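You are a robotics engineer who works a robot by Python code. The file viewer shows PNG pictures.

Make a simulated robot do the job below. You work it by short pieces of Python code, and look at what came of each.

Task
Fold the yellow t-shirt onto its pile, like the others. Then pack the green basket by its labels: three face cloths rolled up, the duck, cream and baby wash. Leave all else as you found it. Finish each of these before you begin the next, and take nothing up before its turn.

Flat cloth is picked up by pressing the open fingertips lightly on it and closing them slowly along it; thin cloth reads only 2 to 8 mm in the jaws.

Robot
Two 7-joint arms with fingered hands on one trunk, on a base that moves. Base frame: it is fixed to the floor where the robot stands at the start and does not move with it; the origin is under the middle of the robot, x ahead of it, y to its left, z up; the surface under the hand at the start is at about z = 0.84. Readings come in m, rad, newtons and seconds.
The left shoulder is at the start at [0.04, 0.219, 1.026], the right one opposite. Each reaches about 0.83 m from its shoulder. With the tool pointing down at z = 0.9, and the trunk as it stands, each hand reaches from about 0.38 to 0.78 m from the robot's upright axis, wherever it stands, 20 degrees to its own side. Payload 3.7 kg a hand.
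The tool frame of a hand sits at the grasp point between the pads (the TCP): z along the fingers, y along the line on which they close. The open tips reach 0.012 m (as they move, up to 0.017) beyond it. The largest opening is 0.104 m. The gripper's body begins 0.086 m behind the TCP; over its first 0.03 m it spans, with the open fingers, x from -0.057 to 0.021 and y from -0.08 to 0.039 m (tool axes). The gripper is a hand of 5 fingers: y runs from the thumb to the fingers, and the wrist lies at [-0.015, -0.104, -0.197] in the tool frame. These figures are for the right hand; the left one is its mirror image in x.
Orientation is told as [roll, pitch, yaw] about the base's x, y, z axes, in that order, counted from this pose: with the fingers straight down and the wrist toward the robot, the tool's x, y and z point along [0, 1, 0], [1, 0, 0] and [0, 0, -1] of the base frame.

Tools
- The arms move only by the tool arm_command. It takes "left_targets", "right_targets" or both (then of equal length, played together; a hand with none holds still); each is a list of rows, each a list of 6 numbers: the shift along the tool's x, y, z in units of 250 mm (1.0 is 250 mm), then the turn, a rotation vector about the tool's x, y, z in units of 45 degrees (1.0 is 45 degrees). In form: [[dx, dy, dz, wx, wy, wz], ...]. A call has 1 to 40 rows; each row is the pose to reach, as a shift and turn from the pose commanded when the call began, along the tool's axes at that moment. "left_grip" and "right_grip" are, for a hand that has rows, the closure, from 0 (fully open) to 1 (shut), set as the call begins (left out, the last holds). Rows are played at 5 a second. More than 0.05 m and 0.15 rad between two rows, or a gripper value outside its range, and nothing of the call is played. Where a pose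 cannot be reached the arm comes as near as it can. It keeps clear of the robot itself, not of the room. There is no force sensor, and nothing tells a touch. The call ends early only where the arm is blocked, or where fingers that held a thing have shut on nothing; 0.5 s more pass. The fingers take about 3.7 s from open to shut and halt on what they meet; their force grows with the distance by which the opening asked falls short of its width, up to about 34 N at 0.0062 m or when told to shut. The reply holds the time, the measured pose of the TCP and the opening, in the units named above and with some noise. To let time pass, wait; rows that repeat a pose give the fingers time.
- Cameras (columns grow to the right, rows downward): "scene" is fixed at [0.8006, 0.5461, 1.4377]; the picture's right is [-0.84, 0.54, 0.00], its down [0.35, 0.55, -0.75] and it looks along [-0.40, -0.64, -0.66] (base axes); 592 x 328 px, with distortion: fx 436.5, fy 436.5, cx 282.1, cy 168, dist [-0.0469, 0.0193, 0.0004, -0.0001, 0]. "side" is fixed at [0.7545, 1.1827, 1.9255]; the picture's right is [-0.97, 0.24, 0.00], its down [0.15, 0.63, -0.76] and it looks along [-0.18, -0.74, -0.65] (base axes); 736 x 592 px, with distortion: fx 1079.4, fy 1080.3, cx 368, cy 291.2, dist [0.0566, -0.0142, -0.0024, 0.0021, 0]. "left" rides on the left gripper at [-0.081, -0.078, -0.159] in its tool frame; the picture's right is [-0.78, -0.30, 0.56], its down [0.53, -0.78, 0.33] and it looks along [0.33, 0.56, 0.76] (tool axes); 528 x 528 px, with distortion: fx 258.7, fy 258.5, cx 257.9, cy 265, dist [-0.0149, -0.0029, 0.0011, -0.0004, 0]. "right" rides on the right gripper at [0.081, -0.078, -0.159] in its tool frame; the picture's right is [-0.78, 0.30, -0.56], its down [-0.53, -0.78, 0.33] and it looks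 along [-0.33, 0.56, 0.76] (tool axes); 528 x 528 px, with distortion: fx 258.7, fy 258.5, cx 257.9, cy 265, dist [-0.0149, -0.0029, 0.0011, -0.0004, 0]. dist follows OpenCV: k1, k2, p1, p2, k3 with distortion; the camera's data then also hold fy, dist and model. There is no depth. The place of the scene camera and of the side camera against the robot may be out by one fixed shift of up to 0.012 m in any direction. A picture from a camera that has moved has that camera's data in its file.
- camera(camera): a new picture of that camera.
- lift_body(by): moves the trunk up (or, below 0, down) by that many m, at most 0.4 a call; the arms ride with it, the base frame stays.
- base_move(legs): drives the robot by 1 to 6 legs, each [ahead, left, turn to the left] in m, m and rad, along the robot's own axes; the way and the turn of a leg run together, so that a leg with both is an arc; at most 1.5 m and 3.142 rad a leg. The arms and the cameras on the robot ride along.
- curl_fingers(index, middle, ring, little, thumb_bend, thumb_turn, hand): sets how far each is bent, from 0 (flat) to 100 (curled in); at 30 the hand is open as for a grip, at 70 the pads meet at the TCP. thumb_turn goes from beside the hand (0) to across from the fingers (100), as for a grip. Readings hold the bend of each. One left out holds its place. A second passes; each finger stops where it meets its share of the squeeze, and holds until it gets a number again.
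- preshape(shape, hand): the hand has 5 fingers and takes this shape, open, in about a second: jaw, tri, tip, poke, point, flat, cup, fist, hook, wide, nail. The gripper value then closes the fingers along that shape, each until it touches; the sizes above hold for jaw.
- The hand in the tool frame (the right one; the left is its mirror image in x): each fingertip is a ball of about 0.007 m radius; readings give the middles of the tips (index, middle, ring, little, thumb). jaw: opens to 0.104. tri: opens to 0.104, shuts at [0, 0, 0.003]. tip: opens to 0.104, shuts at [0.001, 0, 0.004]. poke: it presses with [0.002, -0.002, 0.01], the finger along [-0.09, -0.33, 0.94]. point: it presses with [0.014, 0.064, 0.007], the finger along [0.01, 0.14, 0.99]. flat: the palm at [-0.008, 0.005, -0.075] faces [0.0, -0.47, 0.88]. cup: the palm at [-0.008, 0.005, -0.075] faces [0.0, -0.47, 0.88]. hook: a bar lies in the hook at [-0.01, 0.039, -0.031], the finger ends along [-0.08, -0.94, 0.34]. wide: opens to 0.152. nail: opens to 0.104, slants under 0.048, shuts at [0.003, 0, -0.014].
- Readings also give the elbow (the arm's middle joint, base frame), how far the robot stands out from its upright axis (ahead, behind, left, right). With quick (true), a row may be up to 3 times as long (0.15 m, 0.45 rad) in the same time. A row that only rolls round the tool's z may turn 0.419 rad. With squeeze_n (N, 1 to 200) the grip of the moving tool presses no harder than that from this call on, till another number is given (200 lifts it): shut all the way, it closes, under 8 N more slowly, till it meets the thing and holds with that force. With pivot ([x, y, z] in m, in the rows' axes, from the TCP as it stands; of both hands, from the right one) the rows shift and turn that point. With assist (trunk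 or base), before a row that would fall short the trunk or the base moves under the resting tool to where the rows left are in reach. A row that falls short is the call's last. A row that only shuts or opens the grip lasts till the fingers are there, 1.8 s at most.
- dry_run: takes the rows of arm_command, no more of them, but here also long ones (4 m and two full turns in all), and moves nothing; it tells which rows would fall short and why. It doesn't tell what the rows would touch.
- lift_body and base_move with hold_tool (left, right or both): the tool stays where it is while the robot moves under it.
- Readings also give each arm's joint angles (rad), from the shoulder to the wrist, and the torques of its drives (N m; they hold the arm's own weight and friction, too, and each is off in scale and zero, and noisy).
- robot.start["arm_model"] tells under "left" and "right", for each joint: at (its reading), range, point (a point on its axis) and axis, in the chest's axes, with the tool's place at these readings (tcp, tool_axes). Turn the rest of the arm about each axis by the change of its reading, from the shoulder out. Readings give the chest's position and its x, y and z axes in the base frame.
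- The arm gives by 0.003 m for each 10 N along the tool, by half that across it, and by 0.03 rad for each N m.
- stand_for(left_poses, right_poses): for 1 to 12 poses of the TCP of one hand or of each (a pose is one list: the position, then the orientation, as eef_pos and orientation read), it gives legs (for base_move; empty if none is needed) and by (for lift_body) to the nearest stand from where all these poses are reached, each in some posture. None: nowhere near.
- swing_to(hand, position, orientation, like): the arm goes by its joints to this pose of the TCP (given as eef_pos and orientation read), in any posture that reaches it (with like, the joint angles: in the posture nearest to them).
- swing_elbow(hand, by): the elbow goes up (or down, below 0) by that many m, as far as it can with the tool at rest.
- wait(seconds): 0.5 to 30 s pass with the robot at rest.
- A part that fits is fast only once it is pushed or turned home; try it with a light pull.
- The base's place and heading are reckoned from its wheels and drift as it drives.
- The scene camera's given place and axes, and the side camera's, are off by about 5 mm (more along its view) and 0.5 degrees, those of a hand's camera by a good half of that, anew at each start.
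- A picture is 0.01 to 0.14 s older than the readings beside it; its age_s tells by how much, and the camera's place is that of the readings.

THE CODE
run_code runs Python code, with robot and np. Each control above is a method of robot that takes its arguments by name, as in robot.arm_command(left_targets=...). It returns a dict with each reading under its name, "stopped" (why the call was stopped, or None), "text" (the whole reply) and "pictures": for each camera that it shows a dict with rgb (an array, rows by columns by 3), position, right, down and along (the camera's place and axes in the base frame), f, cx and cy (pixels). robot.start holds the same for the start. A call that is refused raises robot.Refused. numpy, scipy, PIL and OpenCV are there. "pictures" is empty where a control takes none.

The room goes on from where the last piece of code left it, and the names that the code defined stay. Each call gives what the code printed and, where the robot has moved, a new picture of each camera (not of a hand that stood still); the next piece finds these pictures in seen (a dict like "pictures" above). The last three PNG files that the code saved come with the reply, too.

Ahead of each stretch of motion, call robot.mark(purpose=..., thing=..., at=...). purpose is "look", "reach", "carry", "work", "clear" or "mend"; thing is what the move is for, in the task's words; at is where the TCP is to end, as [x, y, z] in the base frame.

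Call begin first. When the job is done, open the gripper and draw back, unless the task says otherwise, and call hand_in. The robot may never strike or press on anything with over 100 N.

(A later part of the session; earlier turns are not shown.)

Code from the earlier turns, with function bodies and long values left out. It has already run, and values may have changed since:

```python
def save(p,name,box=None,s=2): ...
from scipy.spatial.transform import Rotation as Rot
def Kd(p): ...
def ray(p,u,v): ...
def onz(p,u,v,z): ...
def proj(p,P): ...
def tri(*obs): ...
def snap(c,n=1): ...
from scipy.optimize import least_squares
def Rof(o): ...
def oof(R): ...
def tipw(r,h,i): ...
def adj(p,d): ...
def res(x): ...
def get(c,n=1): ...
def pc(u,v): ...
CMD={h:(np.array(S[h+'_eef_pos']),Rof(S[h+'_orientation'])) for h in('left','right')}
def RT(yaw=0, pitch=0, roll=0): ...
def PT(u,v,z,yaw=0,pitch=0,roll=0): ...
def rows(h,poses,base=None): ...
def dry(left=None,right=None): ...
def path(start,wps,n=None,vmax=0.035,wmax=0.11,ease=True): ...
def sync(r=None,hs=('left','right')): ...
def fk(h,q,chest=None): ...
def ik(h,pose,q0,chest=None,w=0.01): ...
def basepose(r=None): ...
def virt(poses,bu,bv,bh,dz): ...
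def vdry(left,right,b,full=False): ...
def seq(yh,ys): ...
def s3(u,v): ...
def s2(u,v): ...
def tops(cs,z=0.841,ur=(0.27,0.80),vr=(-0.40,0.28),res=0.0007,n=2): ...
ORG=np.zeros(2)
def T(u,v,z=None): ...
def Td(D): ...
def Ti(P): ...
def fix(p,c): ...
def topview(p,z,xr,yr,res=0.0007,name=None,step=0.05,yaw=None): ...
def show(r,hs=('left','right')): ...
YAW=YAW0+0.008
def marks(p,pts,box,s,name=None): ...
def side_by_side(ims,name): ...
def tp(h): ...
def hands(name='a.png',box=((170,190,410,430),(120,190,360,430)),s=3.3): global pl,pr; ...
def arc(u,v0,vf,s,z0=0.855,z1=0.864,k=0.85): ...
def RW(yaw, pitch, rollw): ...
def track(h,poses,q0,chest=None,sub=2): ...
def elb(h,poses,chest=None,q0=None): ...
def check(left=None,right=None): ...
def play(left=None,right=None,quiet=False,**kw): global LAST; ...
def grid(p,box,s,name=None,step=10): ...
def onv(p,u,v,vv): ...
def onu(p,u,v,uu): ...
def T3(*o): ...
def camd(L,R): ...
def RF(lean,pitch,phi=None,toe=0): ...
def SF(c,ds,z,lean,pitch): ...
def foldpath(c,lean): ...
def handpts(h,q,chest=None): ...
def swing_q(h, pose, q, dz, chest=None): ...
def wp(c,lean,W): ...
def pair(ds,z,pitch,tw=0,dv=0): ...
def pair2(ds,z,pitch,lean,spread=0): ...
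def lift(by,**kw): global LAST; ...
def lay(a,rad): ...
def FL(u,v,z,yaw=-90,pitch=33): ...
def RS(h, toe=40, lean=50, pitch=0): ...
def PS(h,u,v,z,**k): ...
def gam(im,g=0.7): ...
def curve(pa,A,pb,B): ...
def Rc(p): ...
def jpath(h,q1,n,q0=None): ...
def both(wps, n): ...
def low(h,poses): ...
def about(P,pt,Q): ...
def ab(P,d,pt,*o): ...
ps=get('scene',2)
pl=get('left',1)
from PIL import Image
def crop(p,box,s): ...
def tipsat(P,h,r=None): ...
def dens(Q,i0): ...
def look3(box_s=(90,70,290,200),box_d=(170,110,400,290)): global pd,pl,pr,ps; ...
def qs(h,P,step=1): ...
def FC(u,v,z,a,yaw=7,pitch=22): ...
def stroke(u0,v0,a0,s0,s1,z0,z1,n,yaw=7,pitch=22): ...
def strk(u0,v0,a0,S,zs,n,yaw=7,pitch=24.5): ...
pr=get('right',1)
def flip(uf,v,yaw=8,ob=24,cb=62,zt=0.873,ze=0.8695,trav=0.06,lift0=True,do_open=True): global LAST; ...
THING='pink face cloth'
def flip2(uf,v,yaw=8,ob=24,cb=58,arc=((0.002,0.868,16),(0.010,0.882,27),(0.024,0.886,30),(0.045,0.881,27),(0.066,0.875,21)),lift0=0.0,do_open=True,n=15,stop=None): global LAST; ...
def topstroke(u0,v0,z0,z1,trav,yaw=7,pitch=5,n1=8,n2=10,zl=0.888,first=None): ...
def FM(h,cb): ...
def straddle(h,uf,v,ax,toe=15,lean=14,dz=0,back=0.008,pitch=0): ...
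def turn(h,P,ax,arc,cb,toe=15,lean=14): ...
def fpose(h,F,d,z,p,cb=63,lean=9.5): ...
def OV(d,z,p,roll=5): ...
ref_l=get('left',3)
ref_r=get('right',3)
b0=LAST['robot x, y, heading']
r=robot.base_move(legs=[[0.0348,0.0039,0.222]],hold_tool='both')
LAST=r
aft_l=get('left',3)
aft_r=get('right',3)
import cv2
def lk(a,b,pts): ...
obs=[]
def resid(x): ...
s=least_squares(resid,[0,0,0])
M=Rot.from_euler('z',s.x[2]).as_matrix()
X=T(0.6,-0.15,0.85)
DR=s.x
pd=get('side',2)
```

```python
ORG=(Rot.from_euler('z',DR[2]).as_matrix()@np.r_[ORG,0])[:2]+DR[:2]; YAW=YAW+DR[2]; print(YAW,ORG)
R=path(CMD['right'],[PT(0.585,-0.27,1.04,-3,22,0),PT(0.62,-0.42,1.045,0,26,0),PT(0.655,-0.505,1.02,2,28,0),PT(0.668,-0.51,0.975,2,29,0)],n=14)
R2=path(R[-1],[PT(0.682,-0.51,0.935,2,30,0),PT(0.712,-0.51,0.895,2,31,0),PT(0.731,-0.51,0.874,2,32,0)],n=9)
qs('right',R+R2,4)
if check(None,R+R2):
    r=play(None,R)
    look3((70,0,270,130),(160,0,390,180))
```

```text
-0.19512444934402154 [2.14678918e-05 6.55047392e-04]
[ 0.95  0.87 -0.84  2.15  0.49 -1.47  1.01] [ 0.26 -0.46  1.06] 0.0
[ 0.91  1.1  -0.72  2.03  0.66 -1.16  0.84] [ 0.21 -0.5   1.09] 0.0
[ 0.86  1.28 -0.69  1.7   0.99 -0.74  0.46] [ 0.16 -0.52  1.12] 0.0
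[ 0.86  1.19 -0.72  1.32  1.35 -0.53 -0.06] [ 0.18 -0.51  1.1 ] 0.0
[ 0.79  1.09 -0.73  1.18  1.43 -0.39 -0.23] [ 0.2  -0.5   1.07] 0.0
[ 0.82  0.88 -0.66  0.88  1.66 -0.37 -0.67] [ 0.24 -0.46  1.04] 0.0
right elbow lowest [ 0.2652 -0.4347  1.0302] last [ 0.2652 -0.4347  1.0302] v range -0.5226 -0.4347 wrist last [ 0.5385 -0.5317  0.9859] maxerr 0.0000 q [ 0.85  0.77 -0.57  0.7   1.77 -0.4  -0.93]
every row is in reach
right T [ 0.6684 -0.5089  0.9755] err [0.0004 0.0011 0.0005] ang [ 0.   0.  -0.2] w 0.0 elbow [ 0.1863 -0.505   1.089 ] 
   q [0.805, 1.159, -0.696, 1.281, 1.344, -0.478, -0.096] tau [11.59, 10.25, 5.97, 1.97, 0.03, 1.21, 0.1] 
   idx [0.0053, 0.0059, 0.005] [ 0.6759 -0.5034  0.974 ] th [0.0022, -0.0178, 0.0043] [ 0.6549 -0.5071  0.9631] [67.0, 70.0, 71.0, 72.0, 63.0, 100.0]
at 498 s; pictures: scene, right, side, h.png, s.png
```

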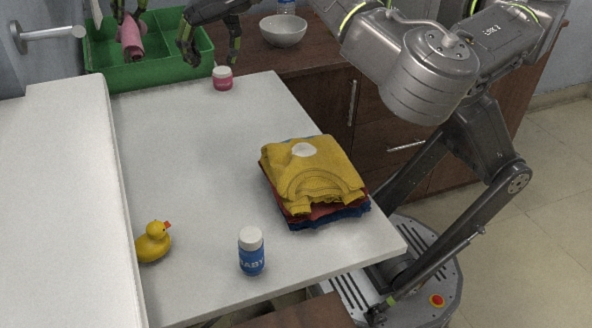

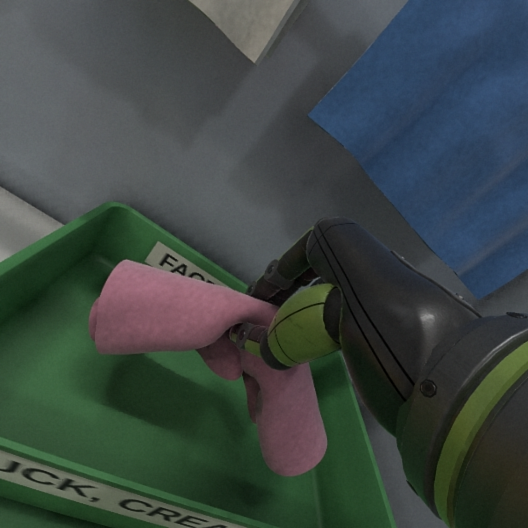

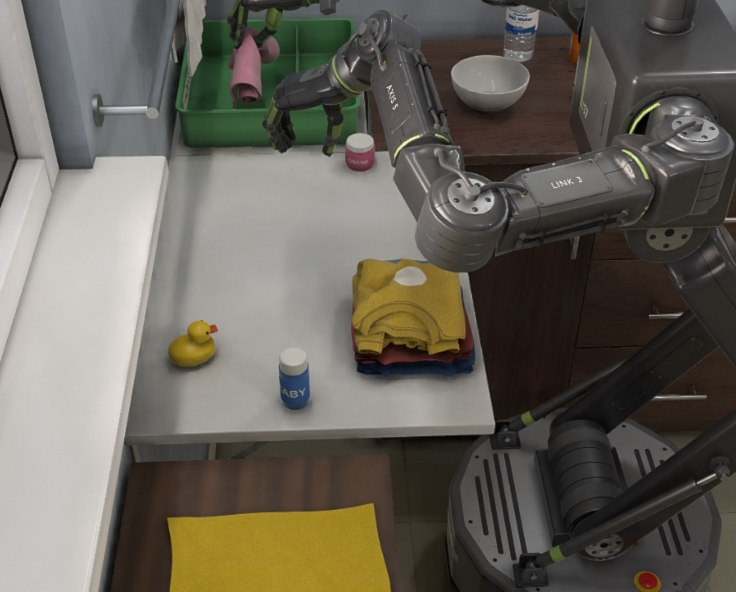

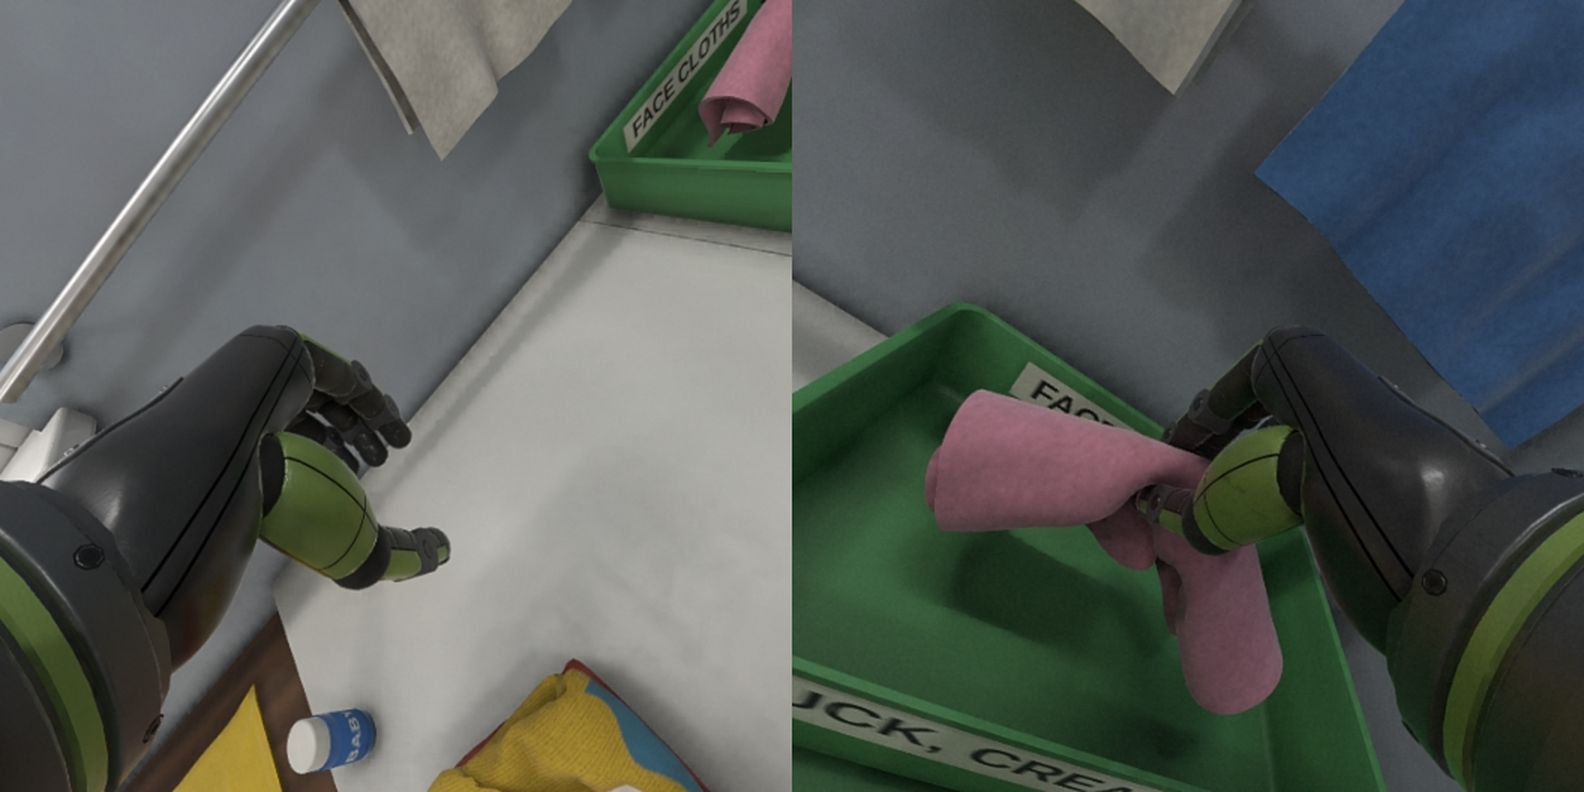

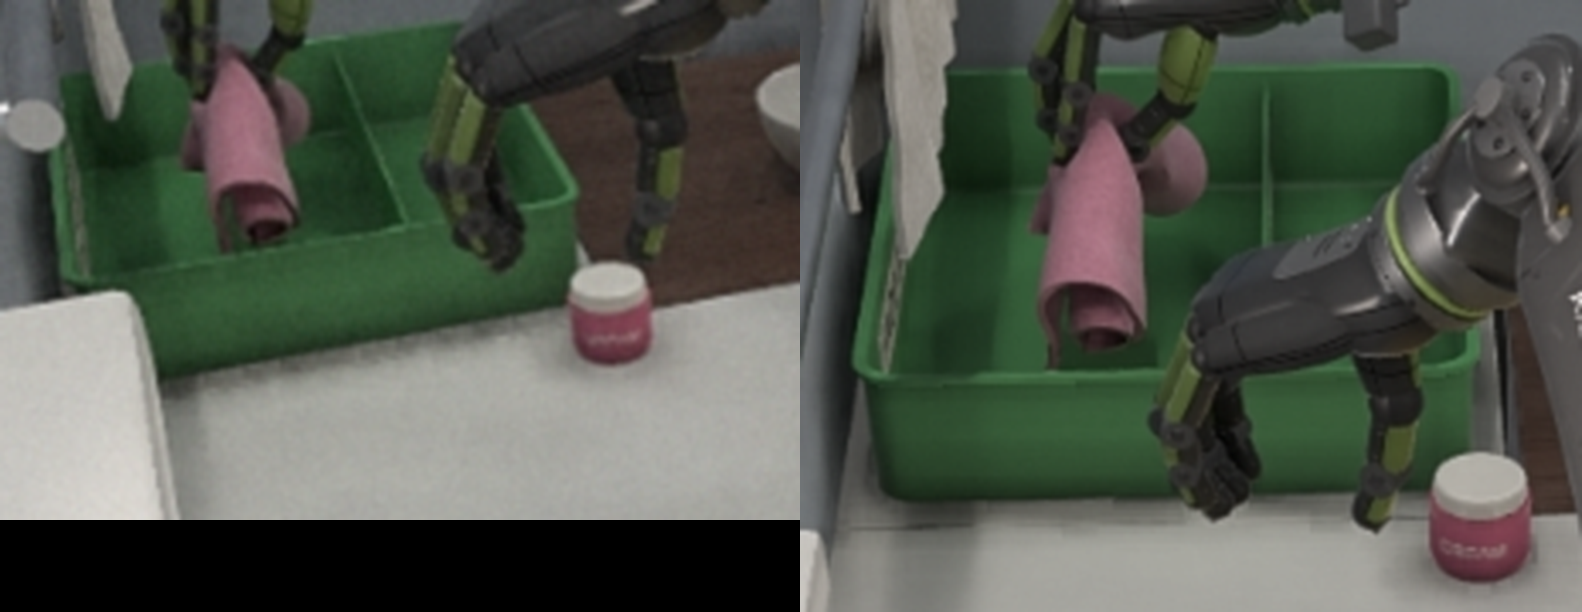

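```python
print('left end',T3((pl,494,78),(pd,246,93)), 'left top',T3((pl,486,64),(pd,243,83),(pr,122,262)))
print('tail tip L',T3((pl,474,97),(pd,234,109)))
print('right end',T3((pr,293,452),(pd,269,51)),T3((pr,293,452),(ps,141,29)))
print('tail R',T3((pr,252,422),(pd,229,67)))
for px in [(112,204),(0,272)]: print('rim',Ti(onz(pr,*px,0.922)))
for px in [(100,256),(320,500)]: print('floor',Ti(onz(pr,*px,0.844)))
```

```text
left end (array([ 0.6622, -0.4346,  0.906 ]), [0.0031, 0.0031]) left top (array([ 0.6647, -0.4136,  0.9441]), [0.0061, 0.0021, 0.0068])
tail tip L (array([ 0.6863, -0.4278,  0.8782]), [0.0021, 0.0021])
right end (array([ 0.6281, -0.6149,  0.8981]), [0.0013, 0.0013]) (array([ 0.6259, -0.6121,  0.8996]), [0.0025, 0.0025])
tail R (array([ 0.6987, -0.6293,  0.8402]), [0.0179, 0.0179])
rim [ 0.7692 -0.3651  0.922 ]
rim [ 0.6394 -0.3654  0.922 ]
floor [ 0.7836 -0.376   0.844 ]
floor [ 0.6274 -0.7063  0.844 ]
at 498 s; pictures: none, as the robot has not moved
```

```python
R=path(CMD['right'],[PT(0.690,-0.503,0.942,6,31,0),PT(0.722,-0.502,0.922,8,33,0),PT(0.744,-0.502,0.897,8,35,0),PT(0.738,-0.502,0.876,7,36,0)],n=13)
qs('right',R,3)
if check(None,R):
    r=play(None,R)
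    look3((70,0,270,130),(160,0,390,180))
```

```text
[ 0.8   1.13 -0.7   1.25  1.4  -0.46 -0.18] [ 0.19 -0.5   1.08] 0.0
[ 0.79  1.04 -0.66  1.12  1.59 -0.44 -0.47] [ 0.21 -0.49  1.06] 0.0
[ 0.85  0.88 -0.57  0.88  1.75 -0.5  -0.83] [ 0.25 -0.46  1.05] 0.0
[ 0.93  0.72 -0.46  0.58  1.87 -0.56 -1.18] [ 0.28 -0.42  1.04] 0.0
[ 0.87  0.69 -0.38  0.57  1.93 -0.53 -1.3 ] [ 0.28 -0.42  1.03] 0.0
right elbow lowest [ 0.2792 -0.4188  1.0251] last [ 0.2792 -0.4188  1.0251] v range -0.505 -0.4186 wrist last [ 0.5409 -0.5414  0.9741] maxerr 0.0000 q [ 0.87  0.69 -0.38  0.57  1.93 -0.53 -1.3 ]
every row is in reach
right T [ 0.7382 -0.5011  0.8776] err [0.0002 0.0009 0.0016] ang [-0.1  0.2 -0.3] w 0.0 elbow [ 0.2751 -0.4171  1.0249] 
   q [0.853, 0.695, -0.365, 0.599, 1.883, -0.525, -1.26] tau [13.63, 7.24, 2.34, 4.05, 0.51, 0.35, -0.01] 
   idx [0.0053, 0.0059, 0.005] [ 0.7452 -0.495   0.877 ] th [0.0022, -0.0178, 0.0043] [ 0.7261 -0.5004  0.8637] [67.0, 70.0, 71.0, 72.0, 63.0, 100.0]
at 501 s; pictures: scene, right, side, h.png, s.png
```

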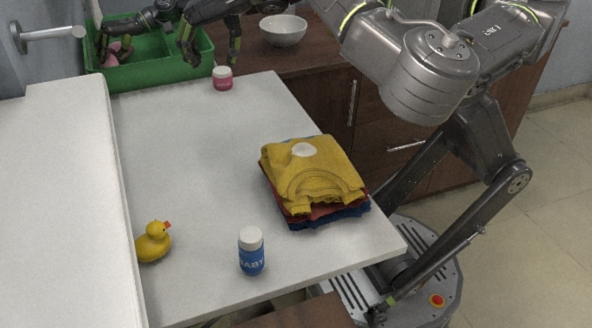

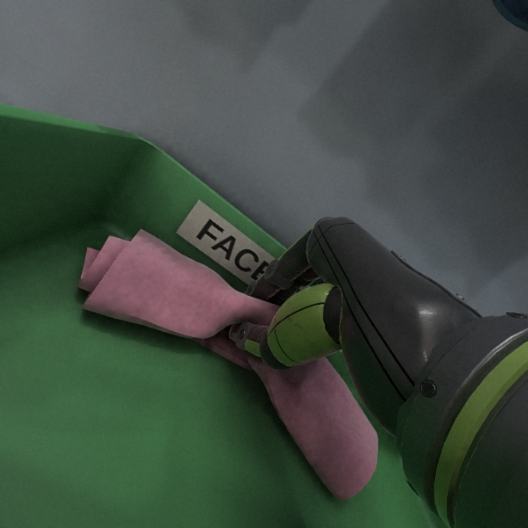

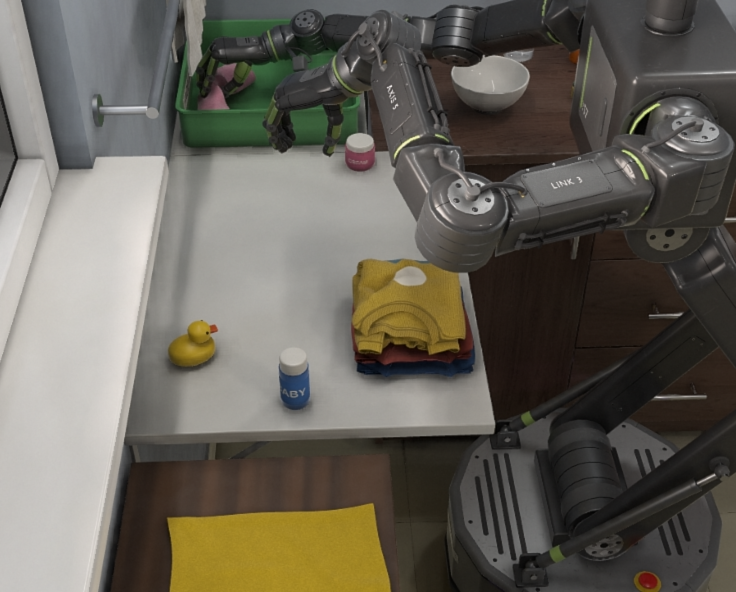

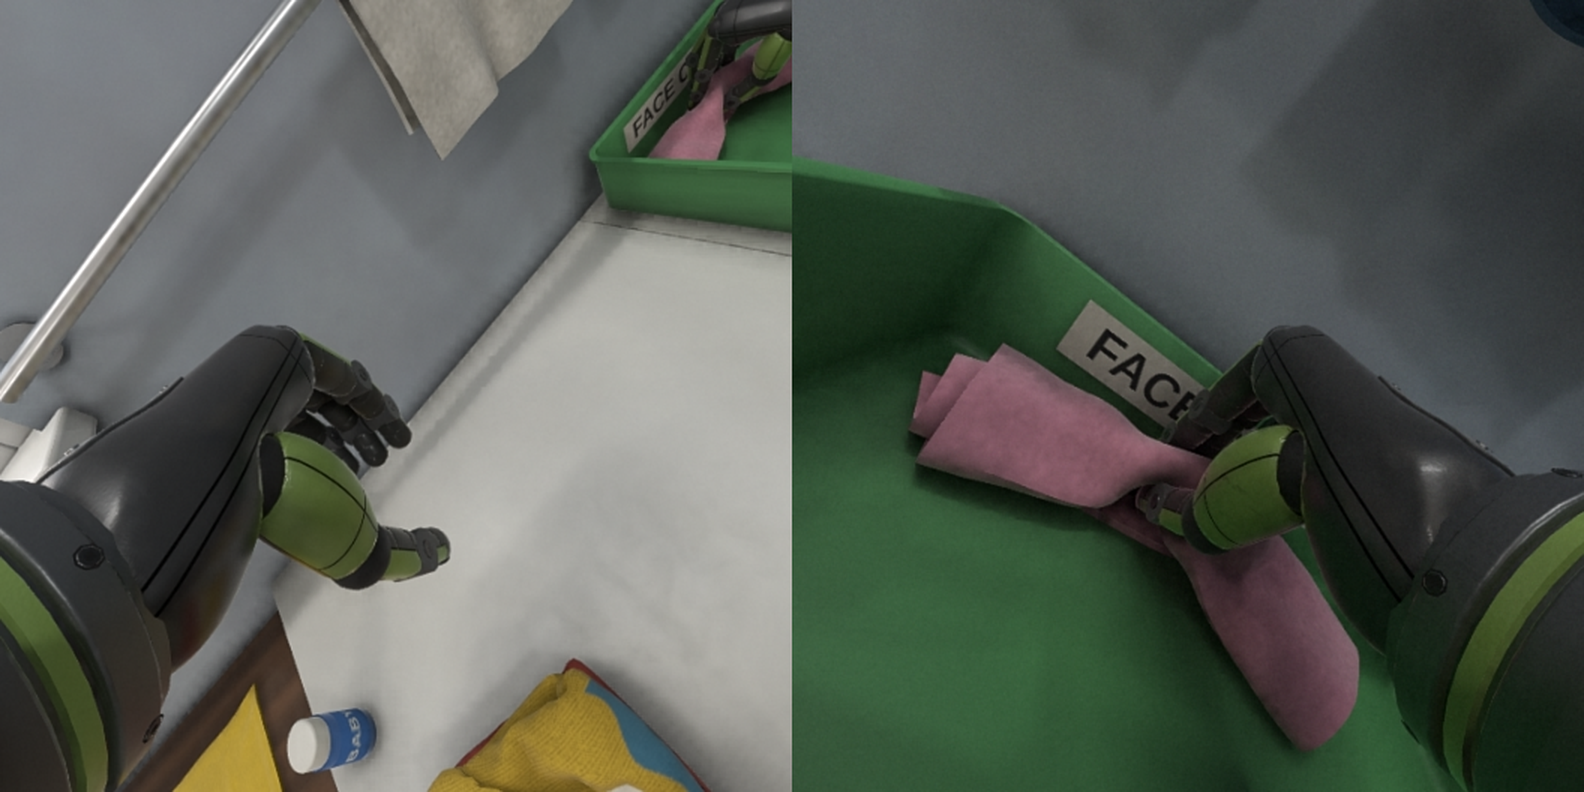

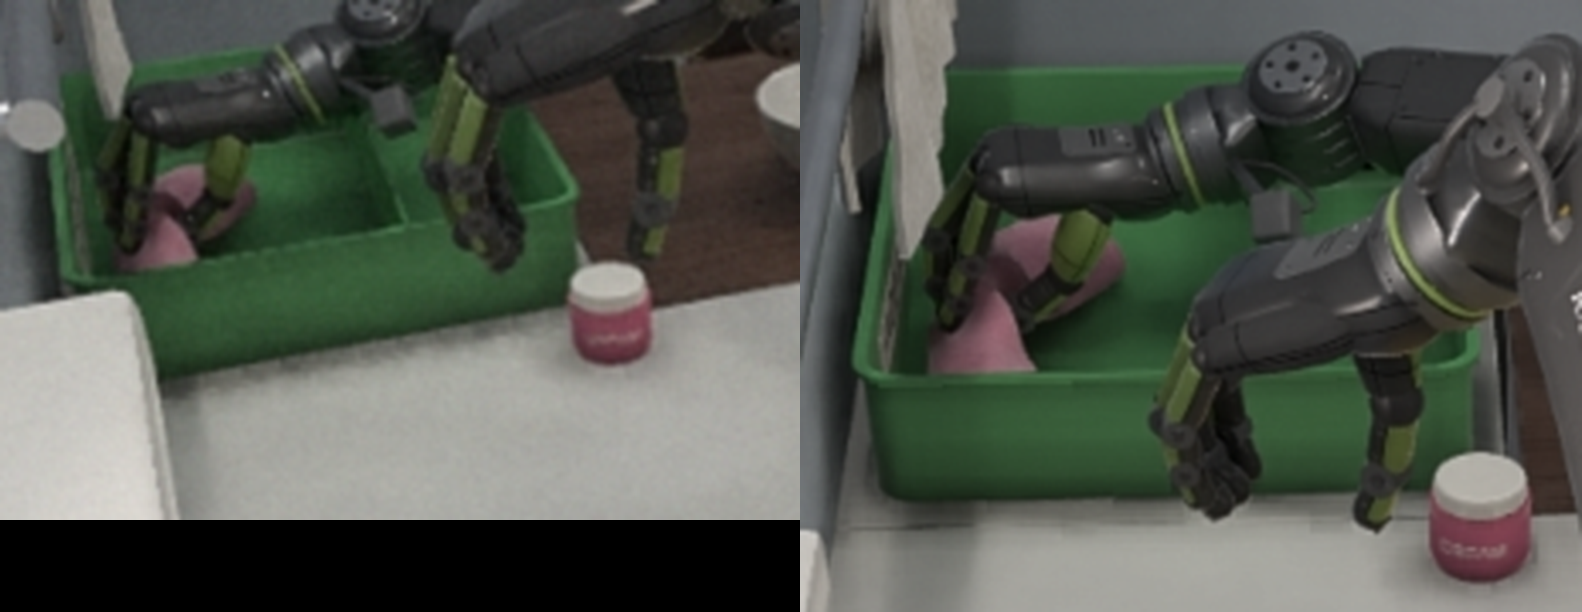

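```python
R=path(CMD['right'],[PT(0.723,-0.503,0.876,6,29,0),PT(0.708,-0.504,0.876,5,23,0)],n=6,ease=False)
R+=path(R[-1],[PT(0.703,-0.508,0.90,3,22,0),PT(0.67,-0.54,0.935,-8,20,0)],n=6)
robot.mark(purpose='clear',thing=THING,at=list(map(float,R[-1][0])))
if check(None,R):
    r=play(None,R,right_grip=0.55)
    look3((70,0,270,130),(160,0,390,180))
```

```text
right elbow lowest [ 0.2747 -0.4233  1.0264] last [ 0.2127 -0.4961  1.0851] v range -0.4961 -0.4233 wrist last [ 0.5039 -0.5318  1.0846] maxerr 0.0000 q [ 0.91  1.09 -0.81  1.14  1.12 -0.6   0.15]
every row is in reach
right T [ 0.6693 -0.5389  0.9365] err [-0.0007  0.0011  0.0015] ang [ 0.2  0.2 -0.2] w 0.0459 elbow [ 0.2092 -0.4964  1.091 ] 
   q [0.934, 1.105, -0.85, 1.159, 1.126, -0.599, 0.173] tau [11.97, 7.72, 5.83, 1.28, -0.1, 1.05, 0.07] 
   idx [0.0056, 0.0309, 0.004] [ 0.7002 -0.5377  0.9432] th [0.0003, -0.0314, 0.003] [ 0.6411 -0.5345  0.9231] [52.0, 52.0, 52.0, 52.0, 52.0, 100.0]
at 504 s; pictures: scene, right, side, h.png, s.png
```

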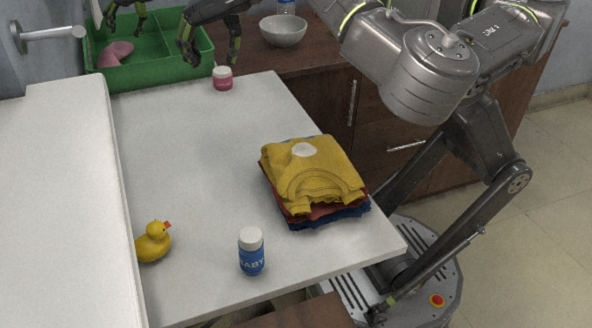

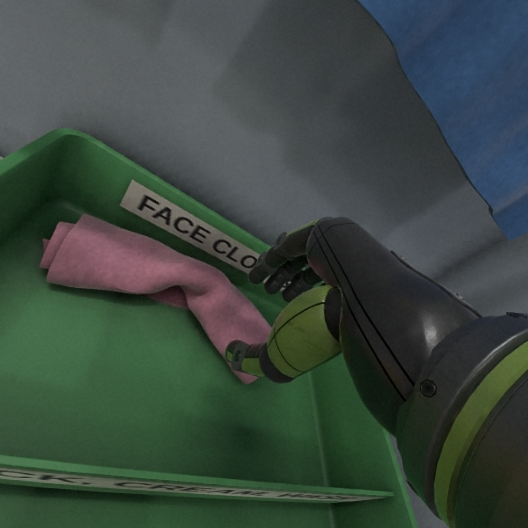

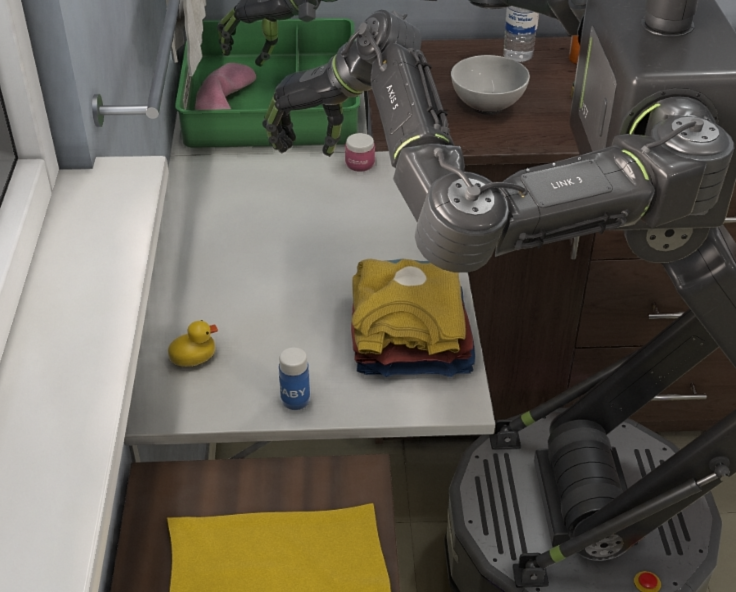

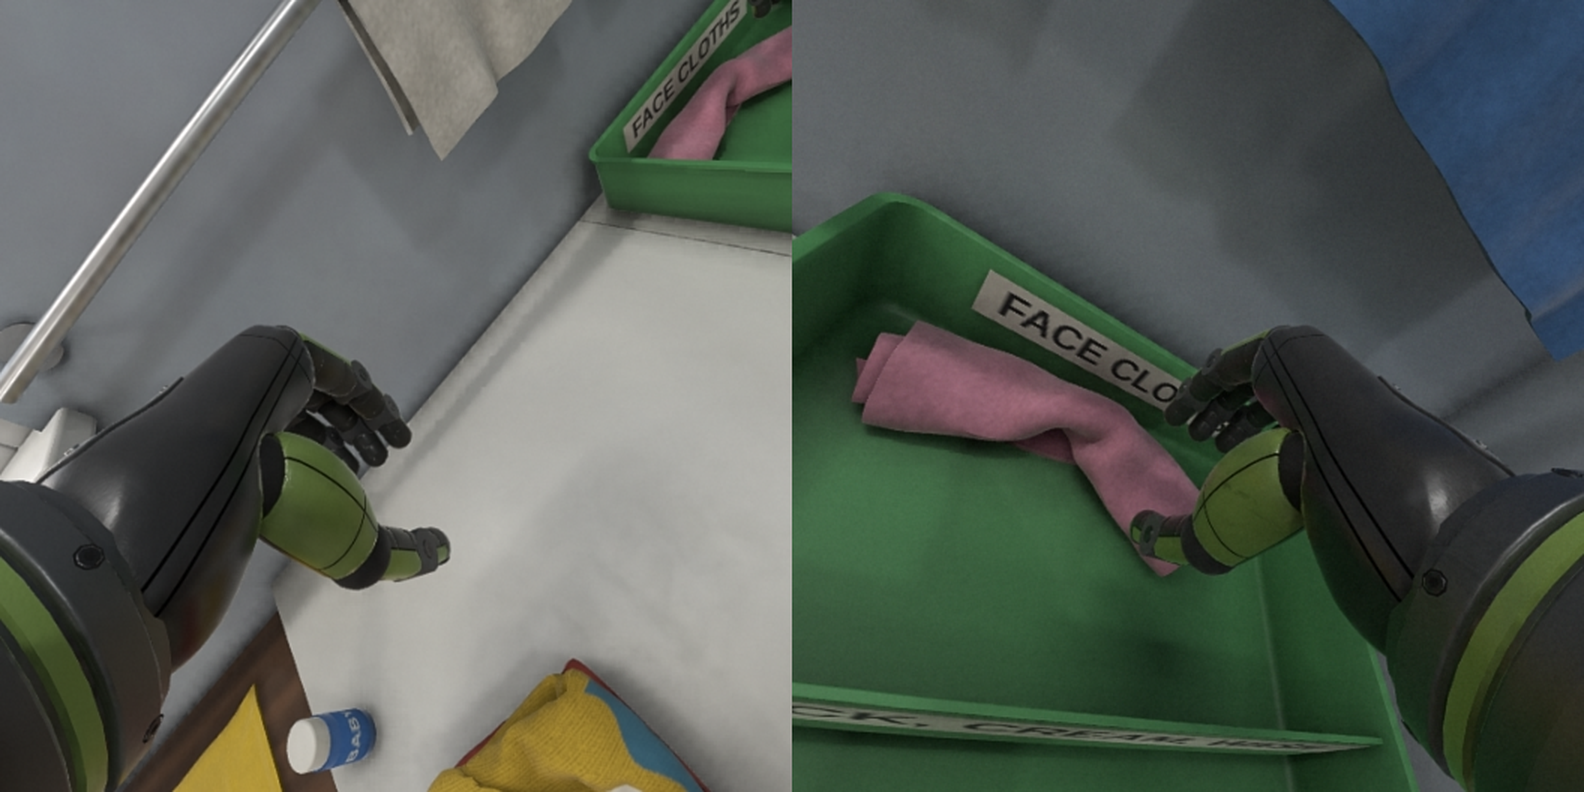

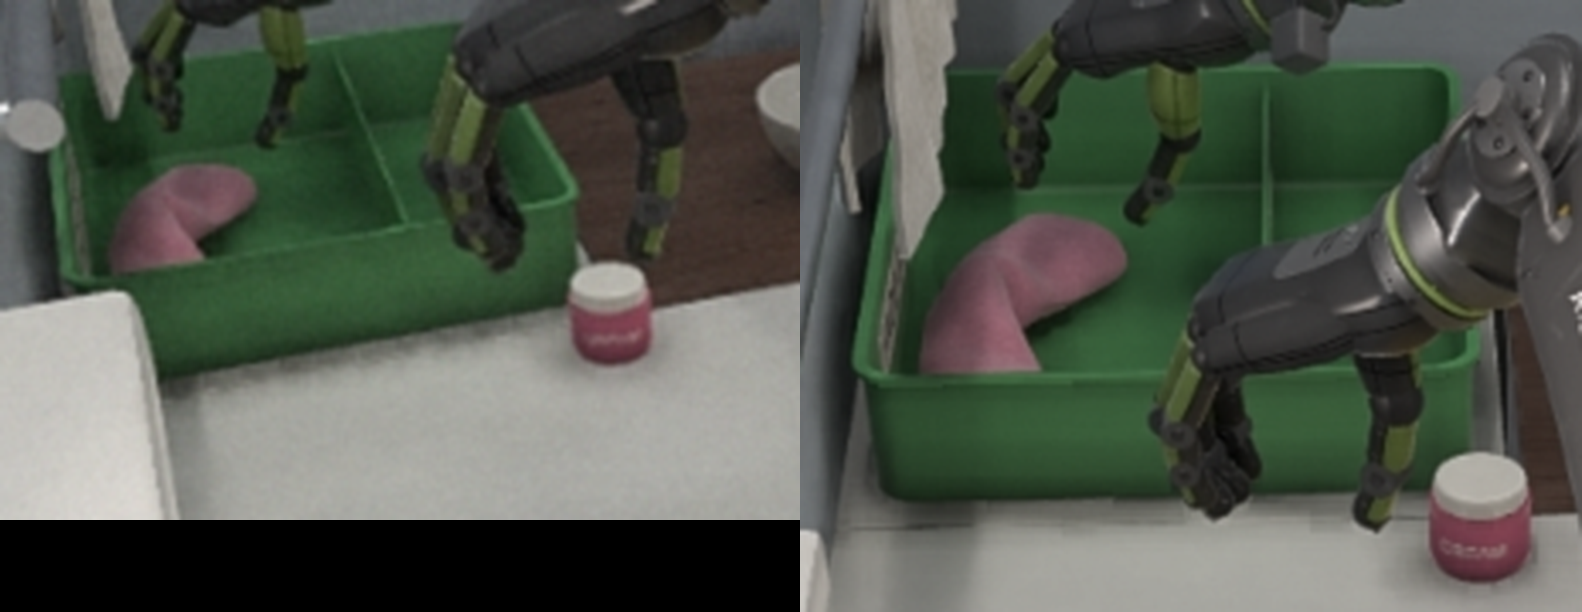

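```python
topview(pd,0.862,(0.55,0.82),(-0.74,-0.34),res=0.0005,yaw=YAW,name='a.png')
topview(pr,0.862,(0.55,0.82),(-0.74,-0.34),res=0.0005,yaw=YAW,name='b.png')
```

```text
at 504 s; pictures: a.png, b.png
```

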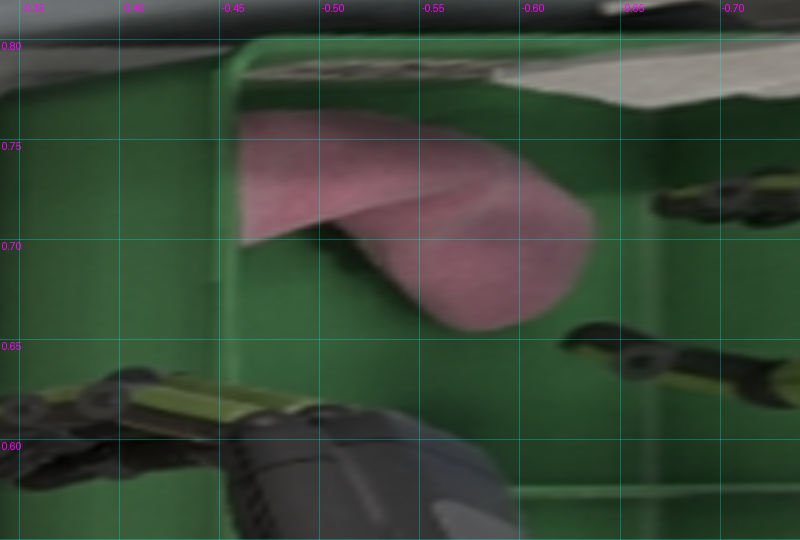

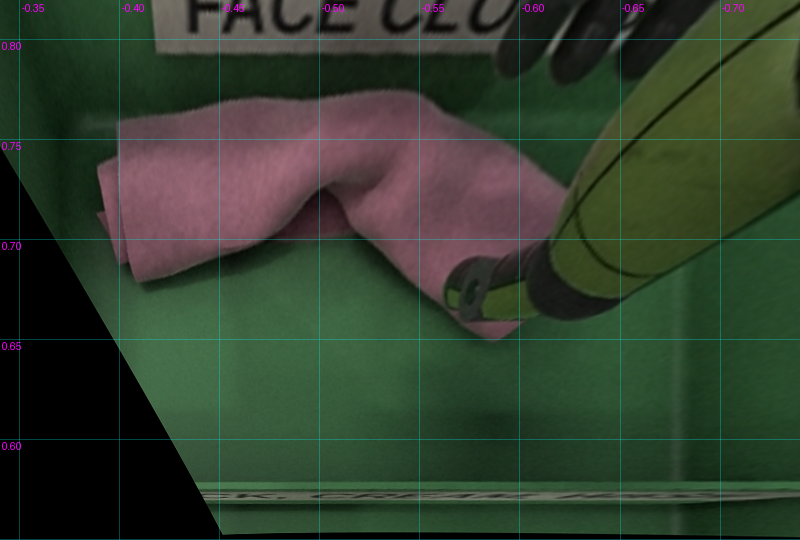

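```python
R=path(CMD['right'],[PT(0.653,-0.538,0.905,-28,16,3),PT(0.649,-0.540,0.859,-35,15,4)],n=9)
R2=path(R[-1],[PT(0.664,-0.560,0.858,-28,16,4),PT(0.678,-0.585,0.858,-18,18,4),PT(0.688,-0.597,0.858,-12,20,4)],n=9)
R3=path(R2[-1],[PT(0.678,-0.592,0.865,-14,20,4),PT(0.665,-0.56,0.93,-14,20,3),PT(0.64,-0.50,0.99,-15,18,8)],n=8)
qs('right',R+R2+R3,5)
if check(None,R+R2+R3):
    robot.mark(purpose='mend',thing=THING,at=list(map(float,R2[-1][0])))
    r=play(None,R+R2+R3,right_grip=0.9)
    look3((70,0,270,130),(160,0,390,180))
    topview(pr,0.862,(0.55,0.82),(-0.74,-0.34),res=0.0005,yaw=YAW,name='b.png')
```

```text
[ 0.93  1.1  -0.85  1.18  1.04 -0.61  0.28] [ 0.21 -0.5   1.09] 0.0
[ 0.86  1.07 -0.83  1.27  0.65 -0.8   0.83] [ 0.21 -0.49  1.07] 0.0
[ 0.83  1.   -0.85  1.12  0.61 -0.69  0.86] [ 0.22 -0.48  1.06] 0.0
[ 0.95  0.93 -0.88  0.73  1.37 -0.45 -0.11] [ 0.25 -0.47  1.06] 0.0
[ 0.95  1.08 -0.92  1.01  1.22 -0.5   0.15] [ 0.22 -0.5   1.09] 0.0
[ 0.99  1.24 -0.89  1.44  1.06 -0.74  0.54] [ 0.18 -0.52  1.12] 0.0
right elbow lowest [ 0.2168 -0.4828  1.0531] last [ 0.1836 -0.5178  1.1169] v range -0.5178 -0.452 wrist last [ 0.4754 -0.4996  1.1415] maxerr 0.0000 q [ 0.99  1.24 -0.89  1.44  1.06 -0.74  0.54]
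every row is in reach
right T [ 0.6396 -0.4994  0.9909] err [-0.0004  0.0006  0.0009] ang [-0.1  0.3 -0.2] w 0.0107 elbow [ 0.1814 -0.5154  1.1219] 
   q [1.011, 1.244, -0.915, 1.442, 1.056, -0.742, 0.555] tau [10.95, 6.96, 6.58, 0.54, -0.16, 1.14, 0.03] 
   idx [0.006, 0.0115, 0.0039] [ 0.6528 -0.4963  0.9915] th [-0.0001, -0.0127, 0.0031] [ 0.629  -0.4962  0.9841] [66.0, 66.0, 66.0, 66.0, 65.0, 100.0]
at 510 s; pictures: scene, right, side, h.png, s.png, b.png
```

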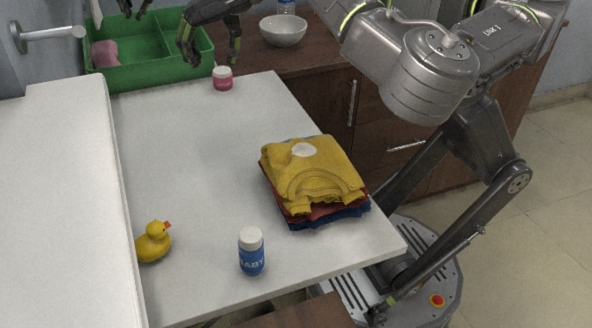

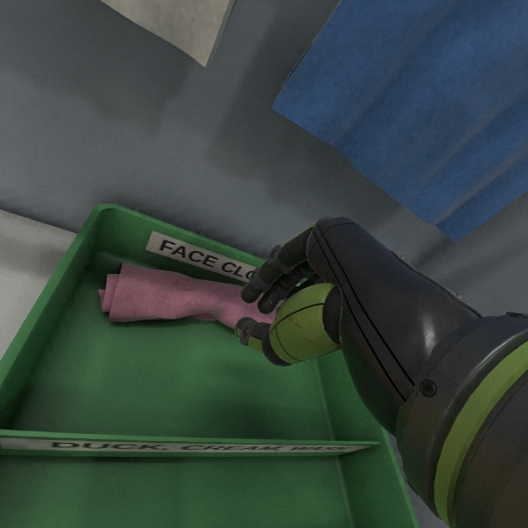

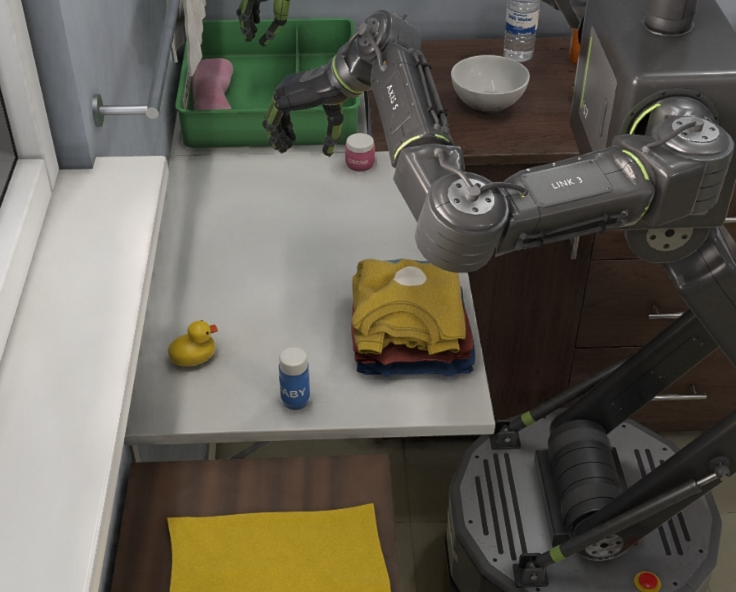

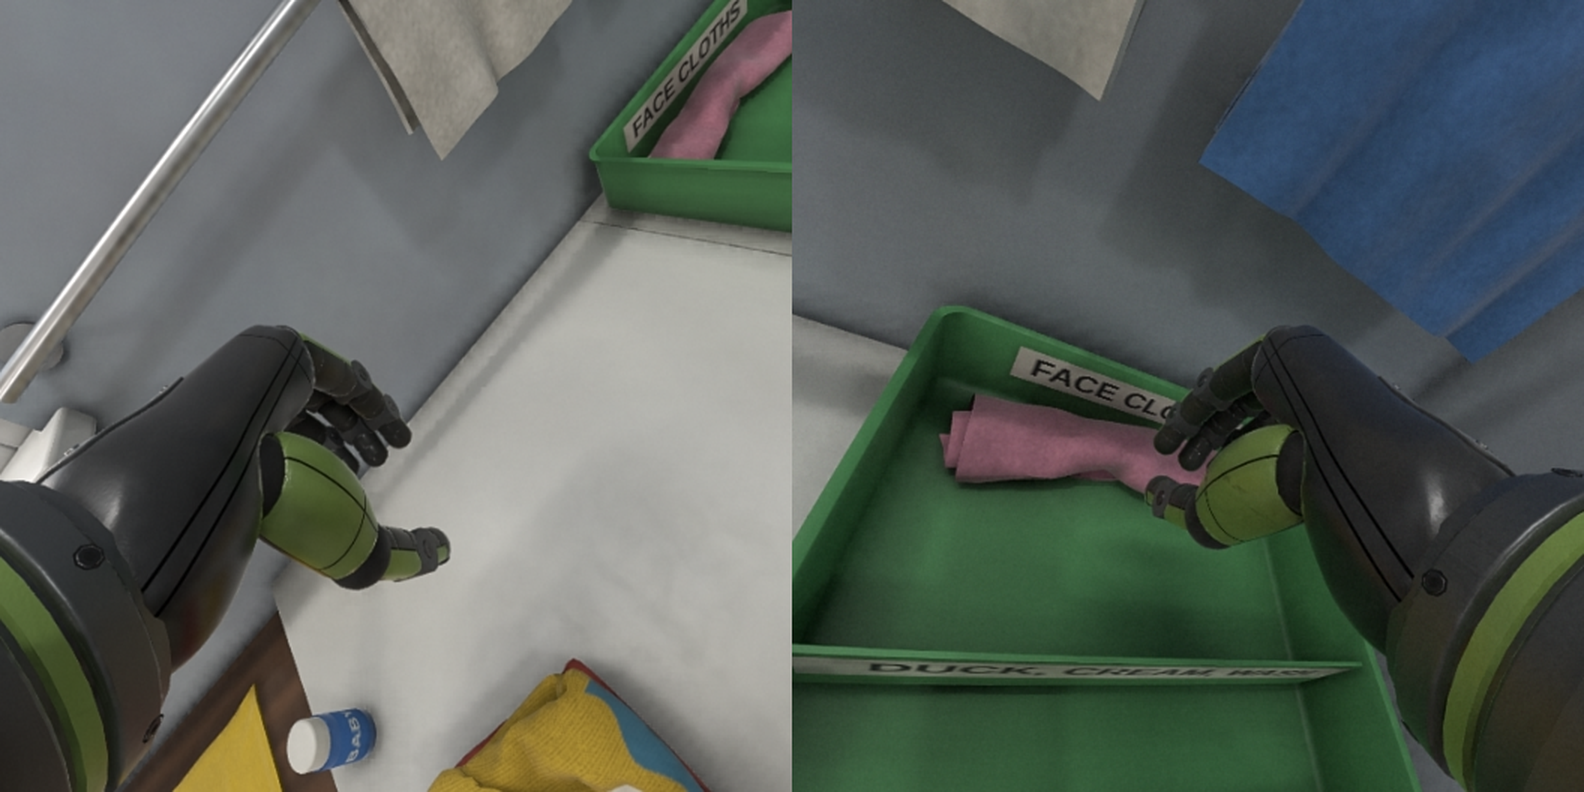

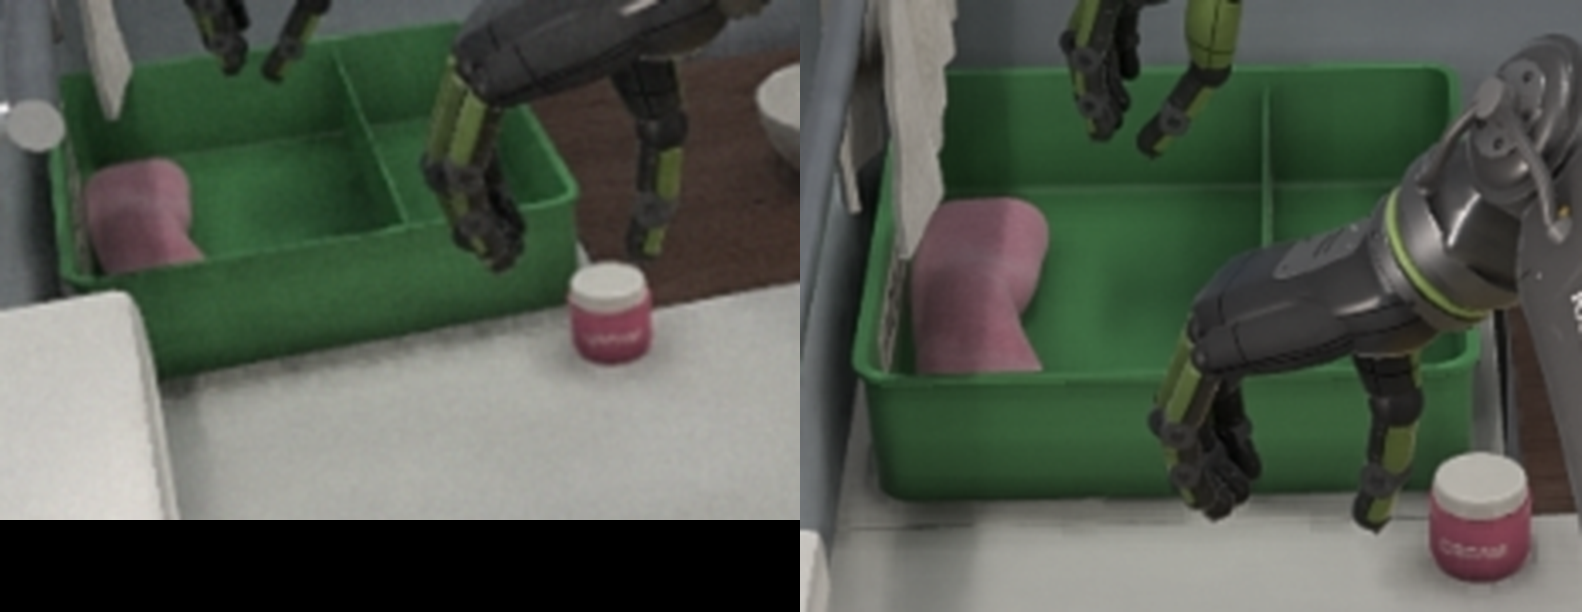

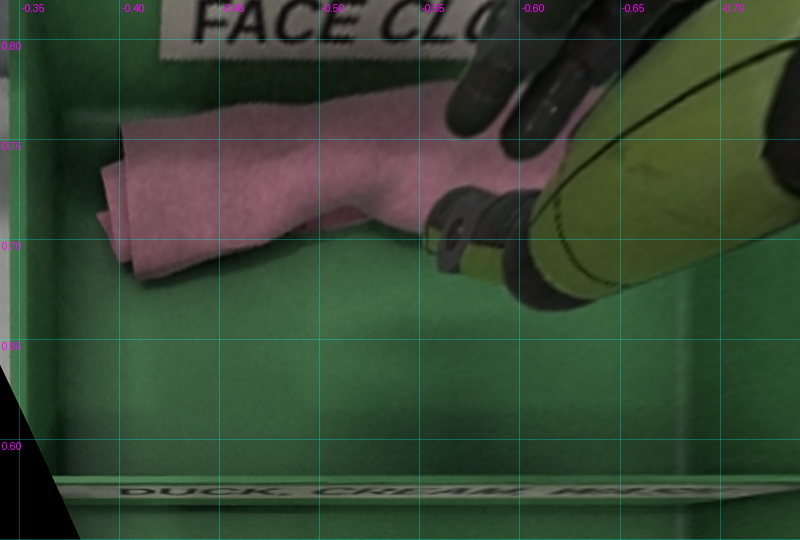

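```python
print('L corner',T3((aft_r,304.7,131.1),(aft_l,294.4,103.2),(pl,295,105)))
print('L back',T3((aft_r,320.2,103.7),(aft_l,275.1,88.2)))
print('R corner',T3((aft_r,432.2,248.5),(pr,206,66)))
print('blue L corner',T3((aft_r,447,262),(pr,273,107)), onu(pr,273,107,0.717),'blue R',onu(pr,454,240,0.717))
L=path(CMD['left'],[PS('left',0.60,-0.08,1.11,toe=15,lean=25),PS('left',0.65,-0.15,1.11)],n=16)
R=path(CMD['right'],[PS('right',0.63,-0.47,1.05,toe=28,lean=28,pitch=8),PS('right',0.65,-0.435,1.11)],n=16)
qs('left',L,3); qs('right',R,3); print(camd(L,R)); check(L,R)
```

```text
L corner (array([ 0.7207, -0.1806,  1.0897]), [0.0009, 0.0007, 0.0013])
L back (array([ 0.7339, -0.1774,  1.115 ]), [0.0012, 0.0012])
R corner (array([ 0.7166, -0.4106,  1.0963]), [0.0002, 0.0002])
blue L corner (array([ 0.7251, -0.4581,  1.0967]), [0.0001, 0.0001]) [ 0.717  -0.4561  1.0979] blue R [ 0.717  -0.6894  1.0919]
[ 1.62  0.46 -1.3   1.83  1.03 -1.41  1.05] [0.37 0.34 1.19] 0.0
[ 1.61  0.36 -1.28  1.73  0.99 -1.45  1.26] [0.38 0.31 1.19] 0.0
[ 1.6   0.25 -1.26  1.6   0.94 -1.49  1.51] [0.39 0.27 1.19] 0.0
[ 1.57  0.14 -1.25  1.5   0.82 -1.48  1.8 ] [0.39 0.24 1.18] 0.0
[ 1.53  0.05 -1.28  1.45  0.62 -1.46  2.08] [0.39 0.21 1.17] 0.0
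[ 1.5  -0.05 -1.3   1.35  0.46 -1.46  2.31] [0.39 0.18 1.16] 0.0
[ 1.01  1.24 -0.91  1.44  1.09 -0.75  0.56] [ 0.18 -0.52  1.12] 0.0
[ 1.03  1.26 -0.88  1.44  1.19 -0.79  0.61] [ 0.18 -0.52  1.12] 0.0
[ 1.05  1.26 -0.84  1.43  1.29 -0.85  0.69] [ 0.18 -0.52  1.13] 0.0
[ 1.07  1.27 -0.81  1.46  1.35 -0.87  0.84] [ 0.18 -0.52  1.13] 0.0
[ 1.08  1.26 -0.79  1.48  1.34 -0.87  1.03] [ 0.18 -0.52  1.13] 0.0
[ 1.11  1.23 -0.77  1.49  1.3  -0.88  1.19] [ 0.19 -0.52  1.13] 0.0
[0.4  0.39 0.38 0.37 0.37 0.36 0.35 0.34 0.34 0.33 0.32 0.32 0.31 0.3
 0.3  0.29]
left elbow lowest [0.3908 0.1807 1.1554] last [0.3908 0.1807 1.1554] v range 0.1807 0.3383 wrist last [ 0.4667 -0.0941  1.2253] maxerr 0.0000 q [ 1.5  -0.05 -1.3   1.35  0.46 -1.46  2.31]
right elbow lowest [ 0.1825 -0.5185  1.1206] last [ 0.1899 -0.5175  1.1316] v range -0.522 -0.5175 wrist last [ 0.4667 -0.4909  1.2253] maxerr 0.0000 q [ 1.11  1.23 -0.77  1.49  1.3  -0.88  1.19]
every row is in reach
at 510 s; pictures: scene, side
```

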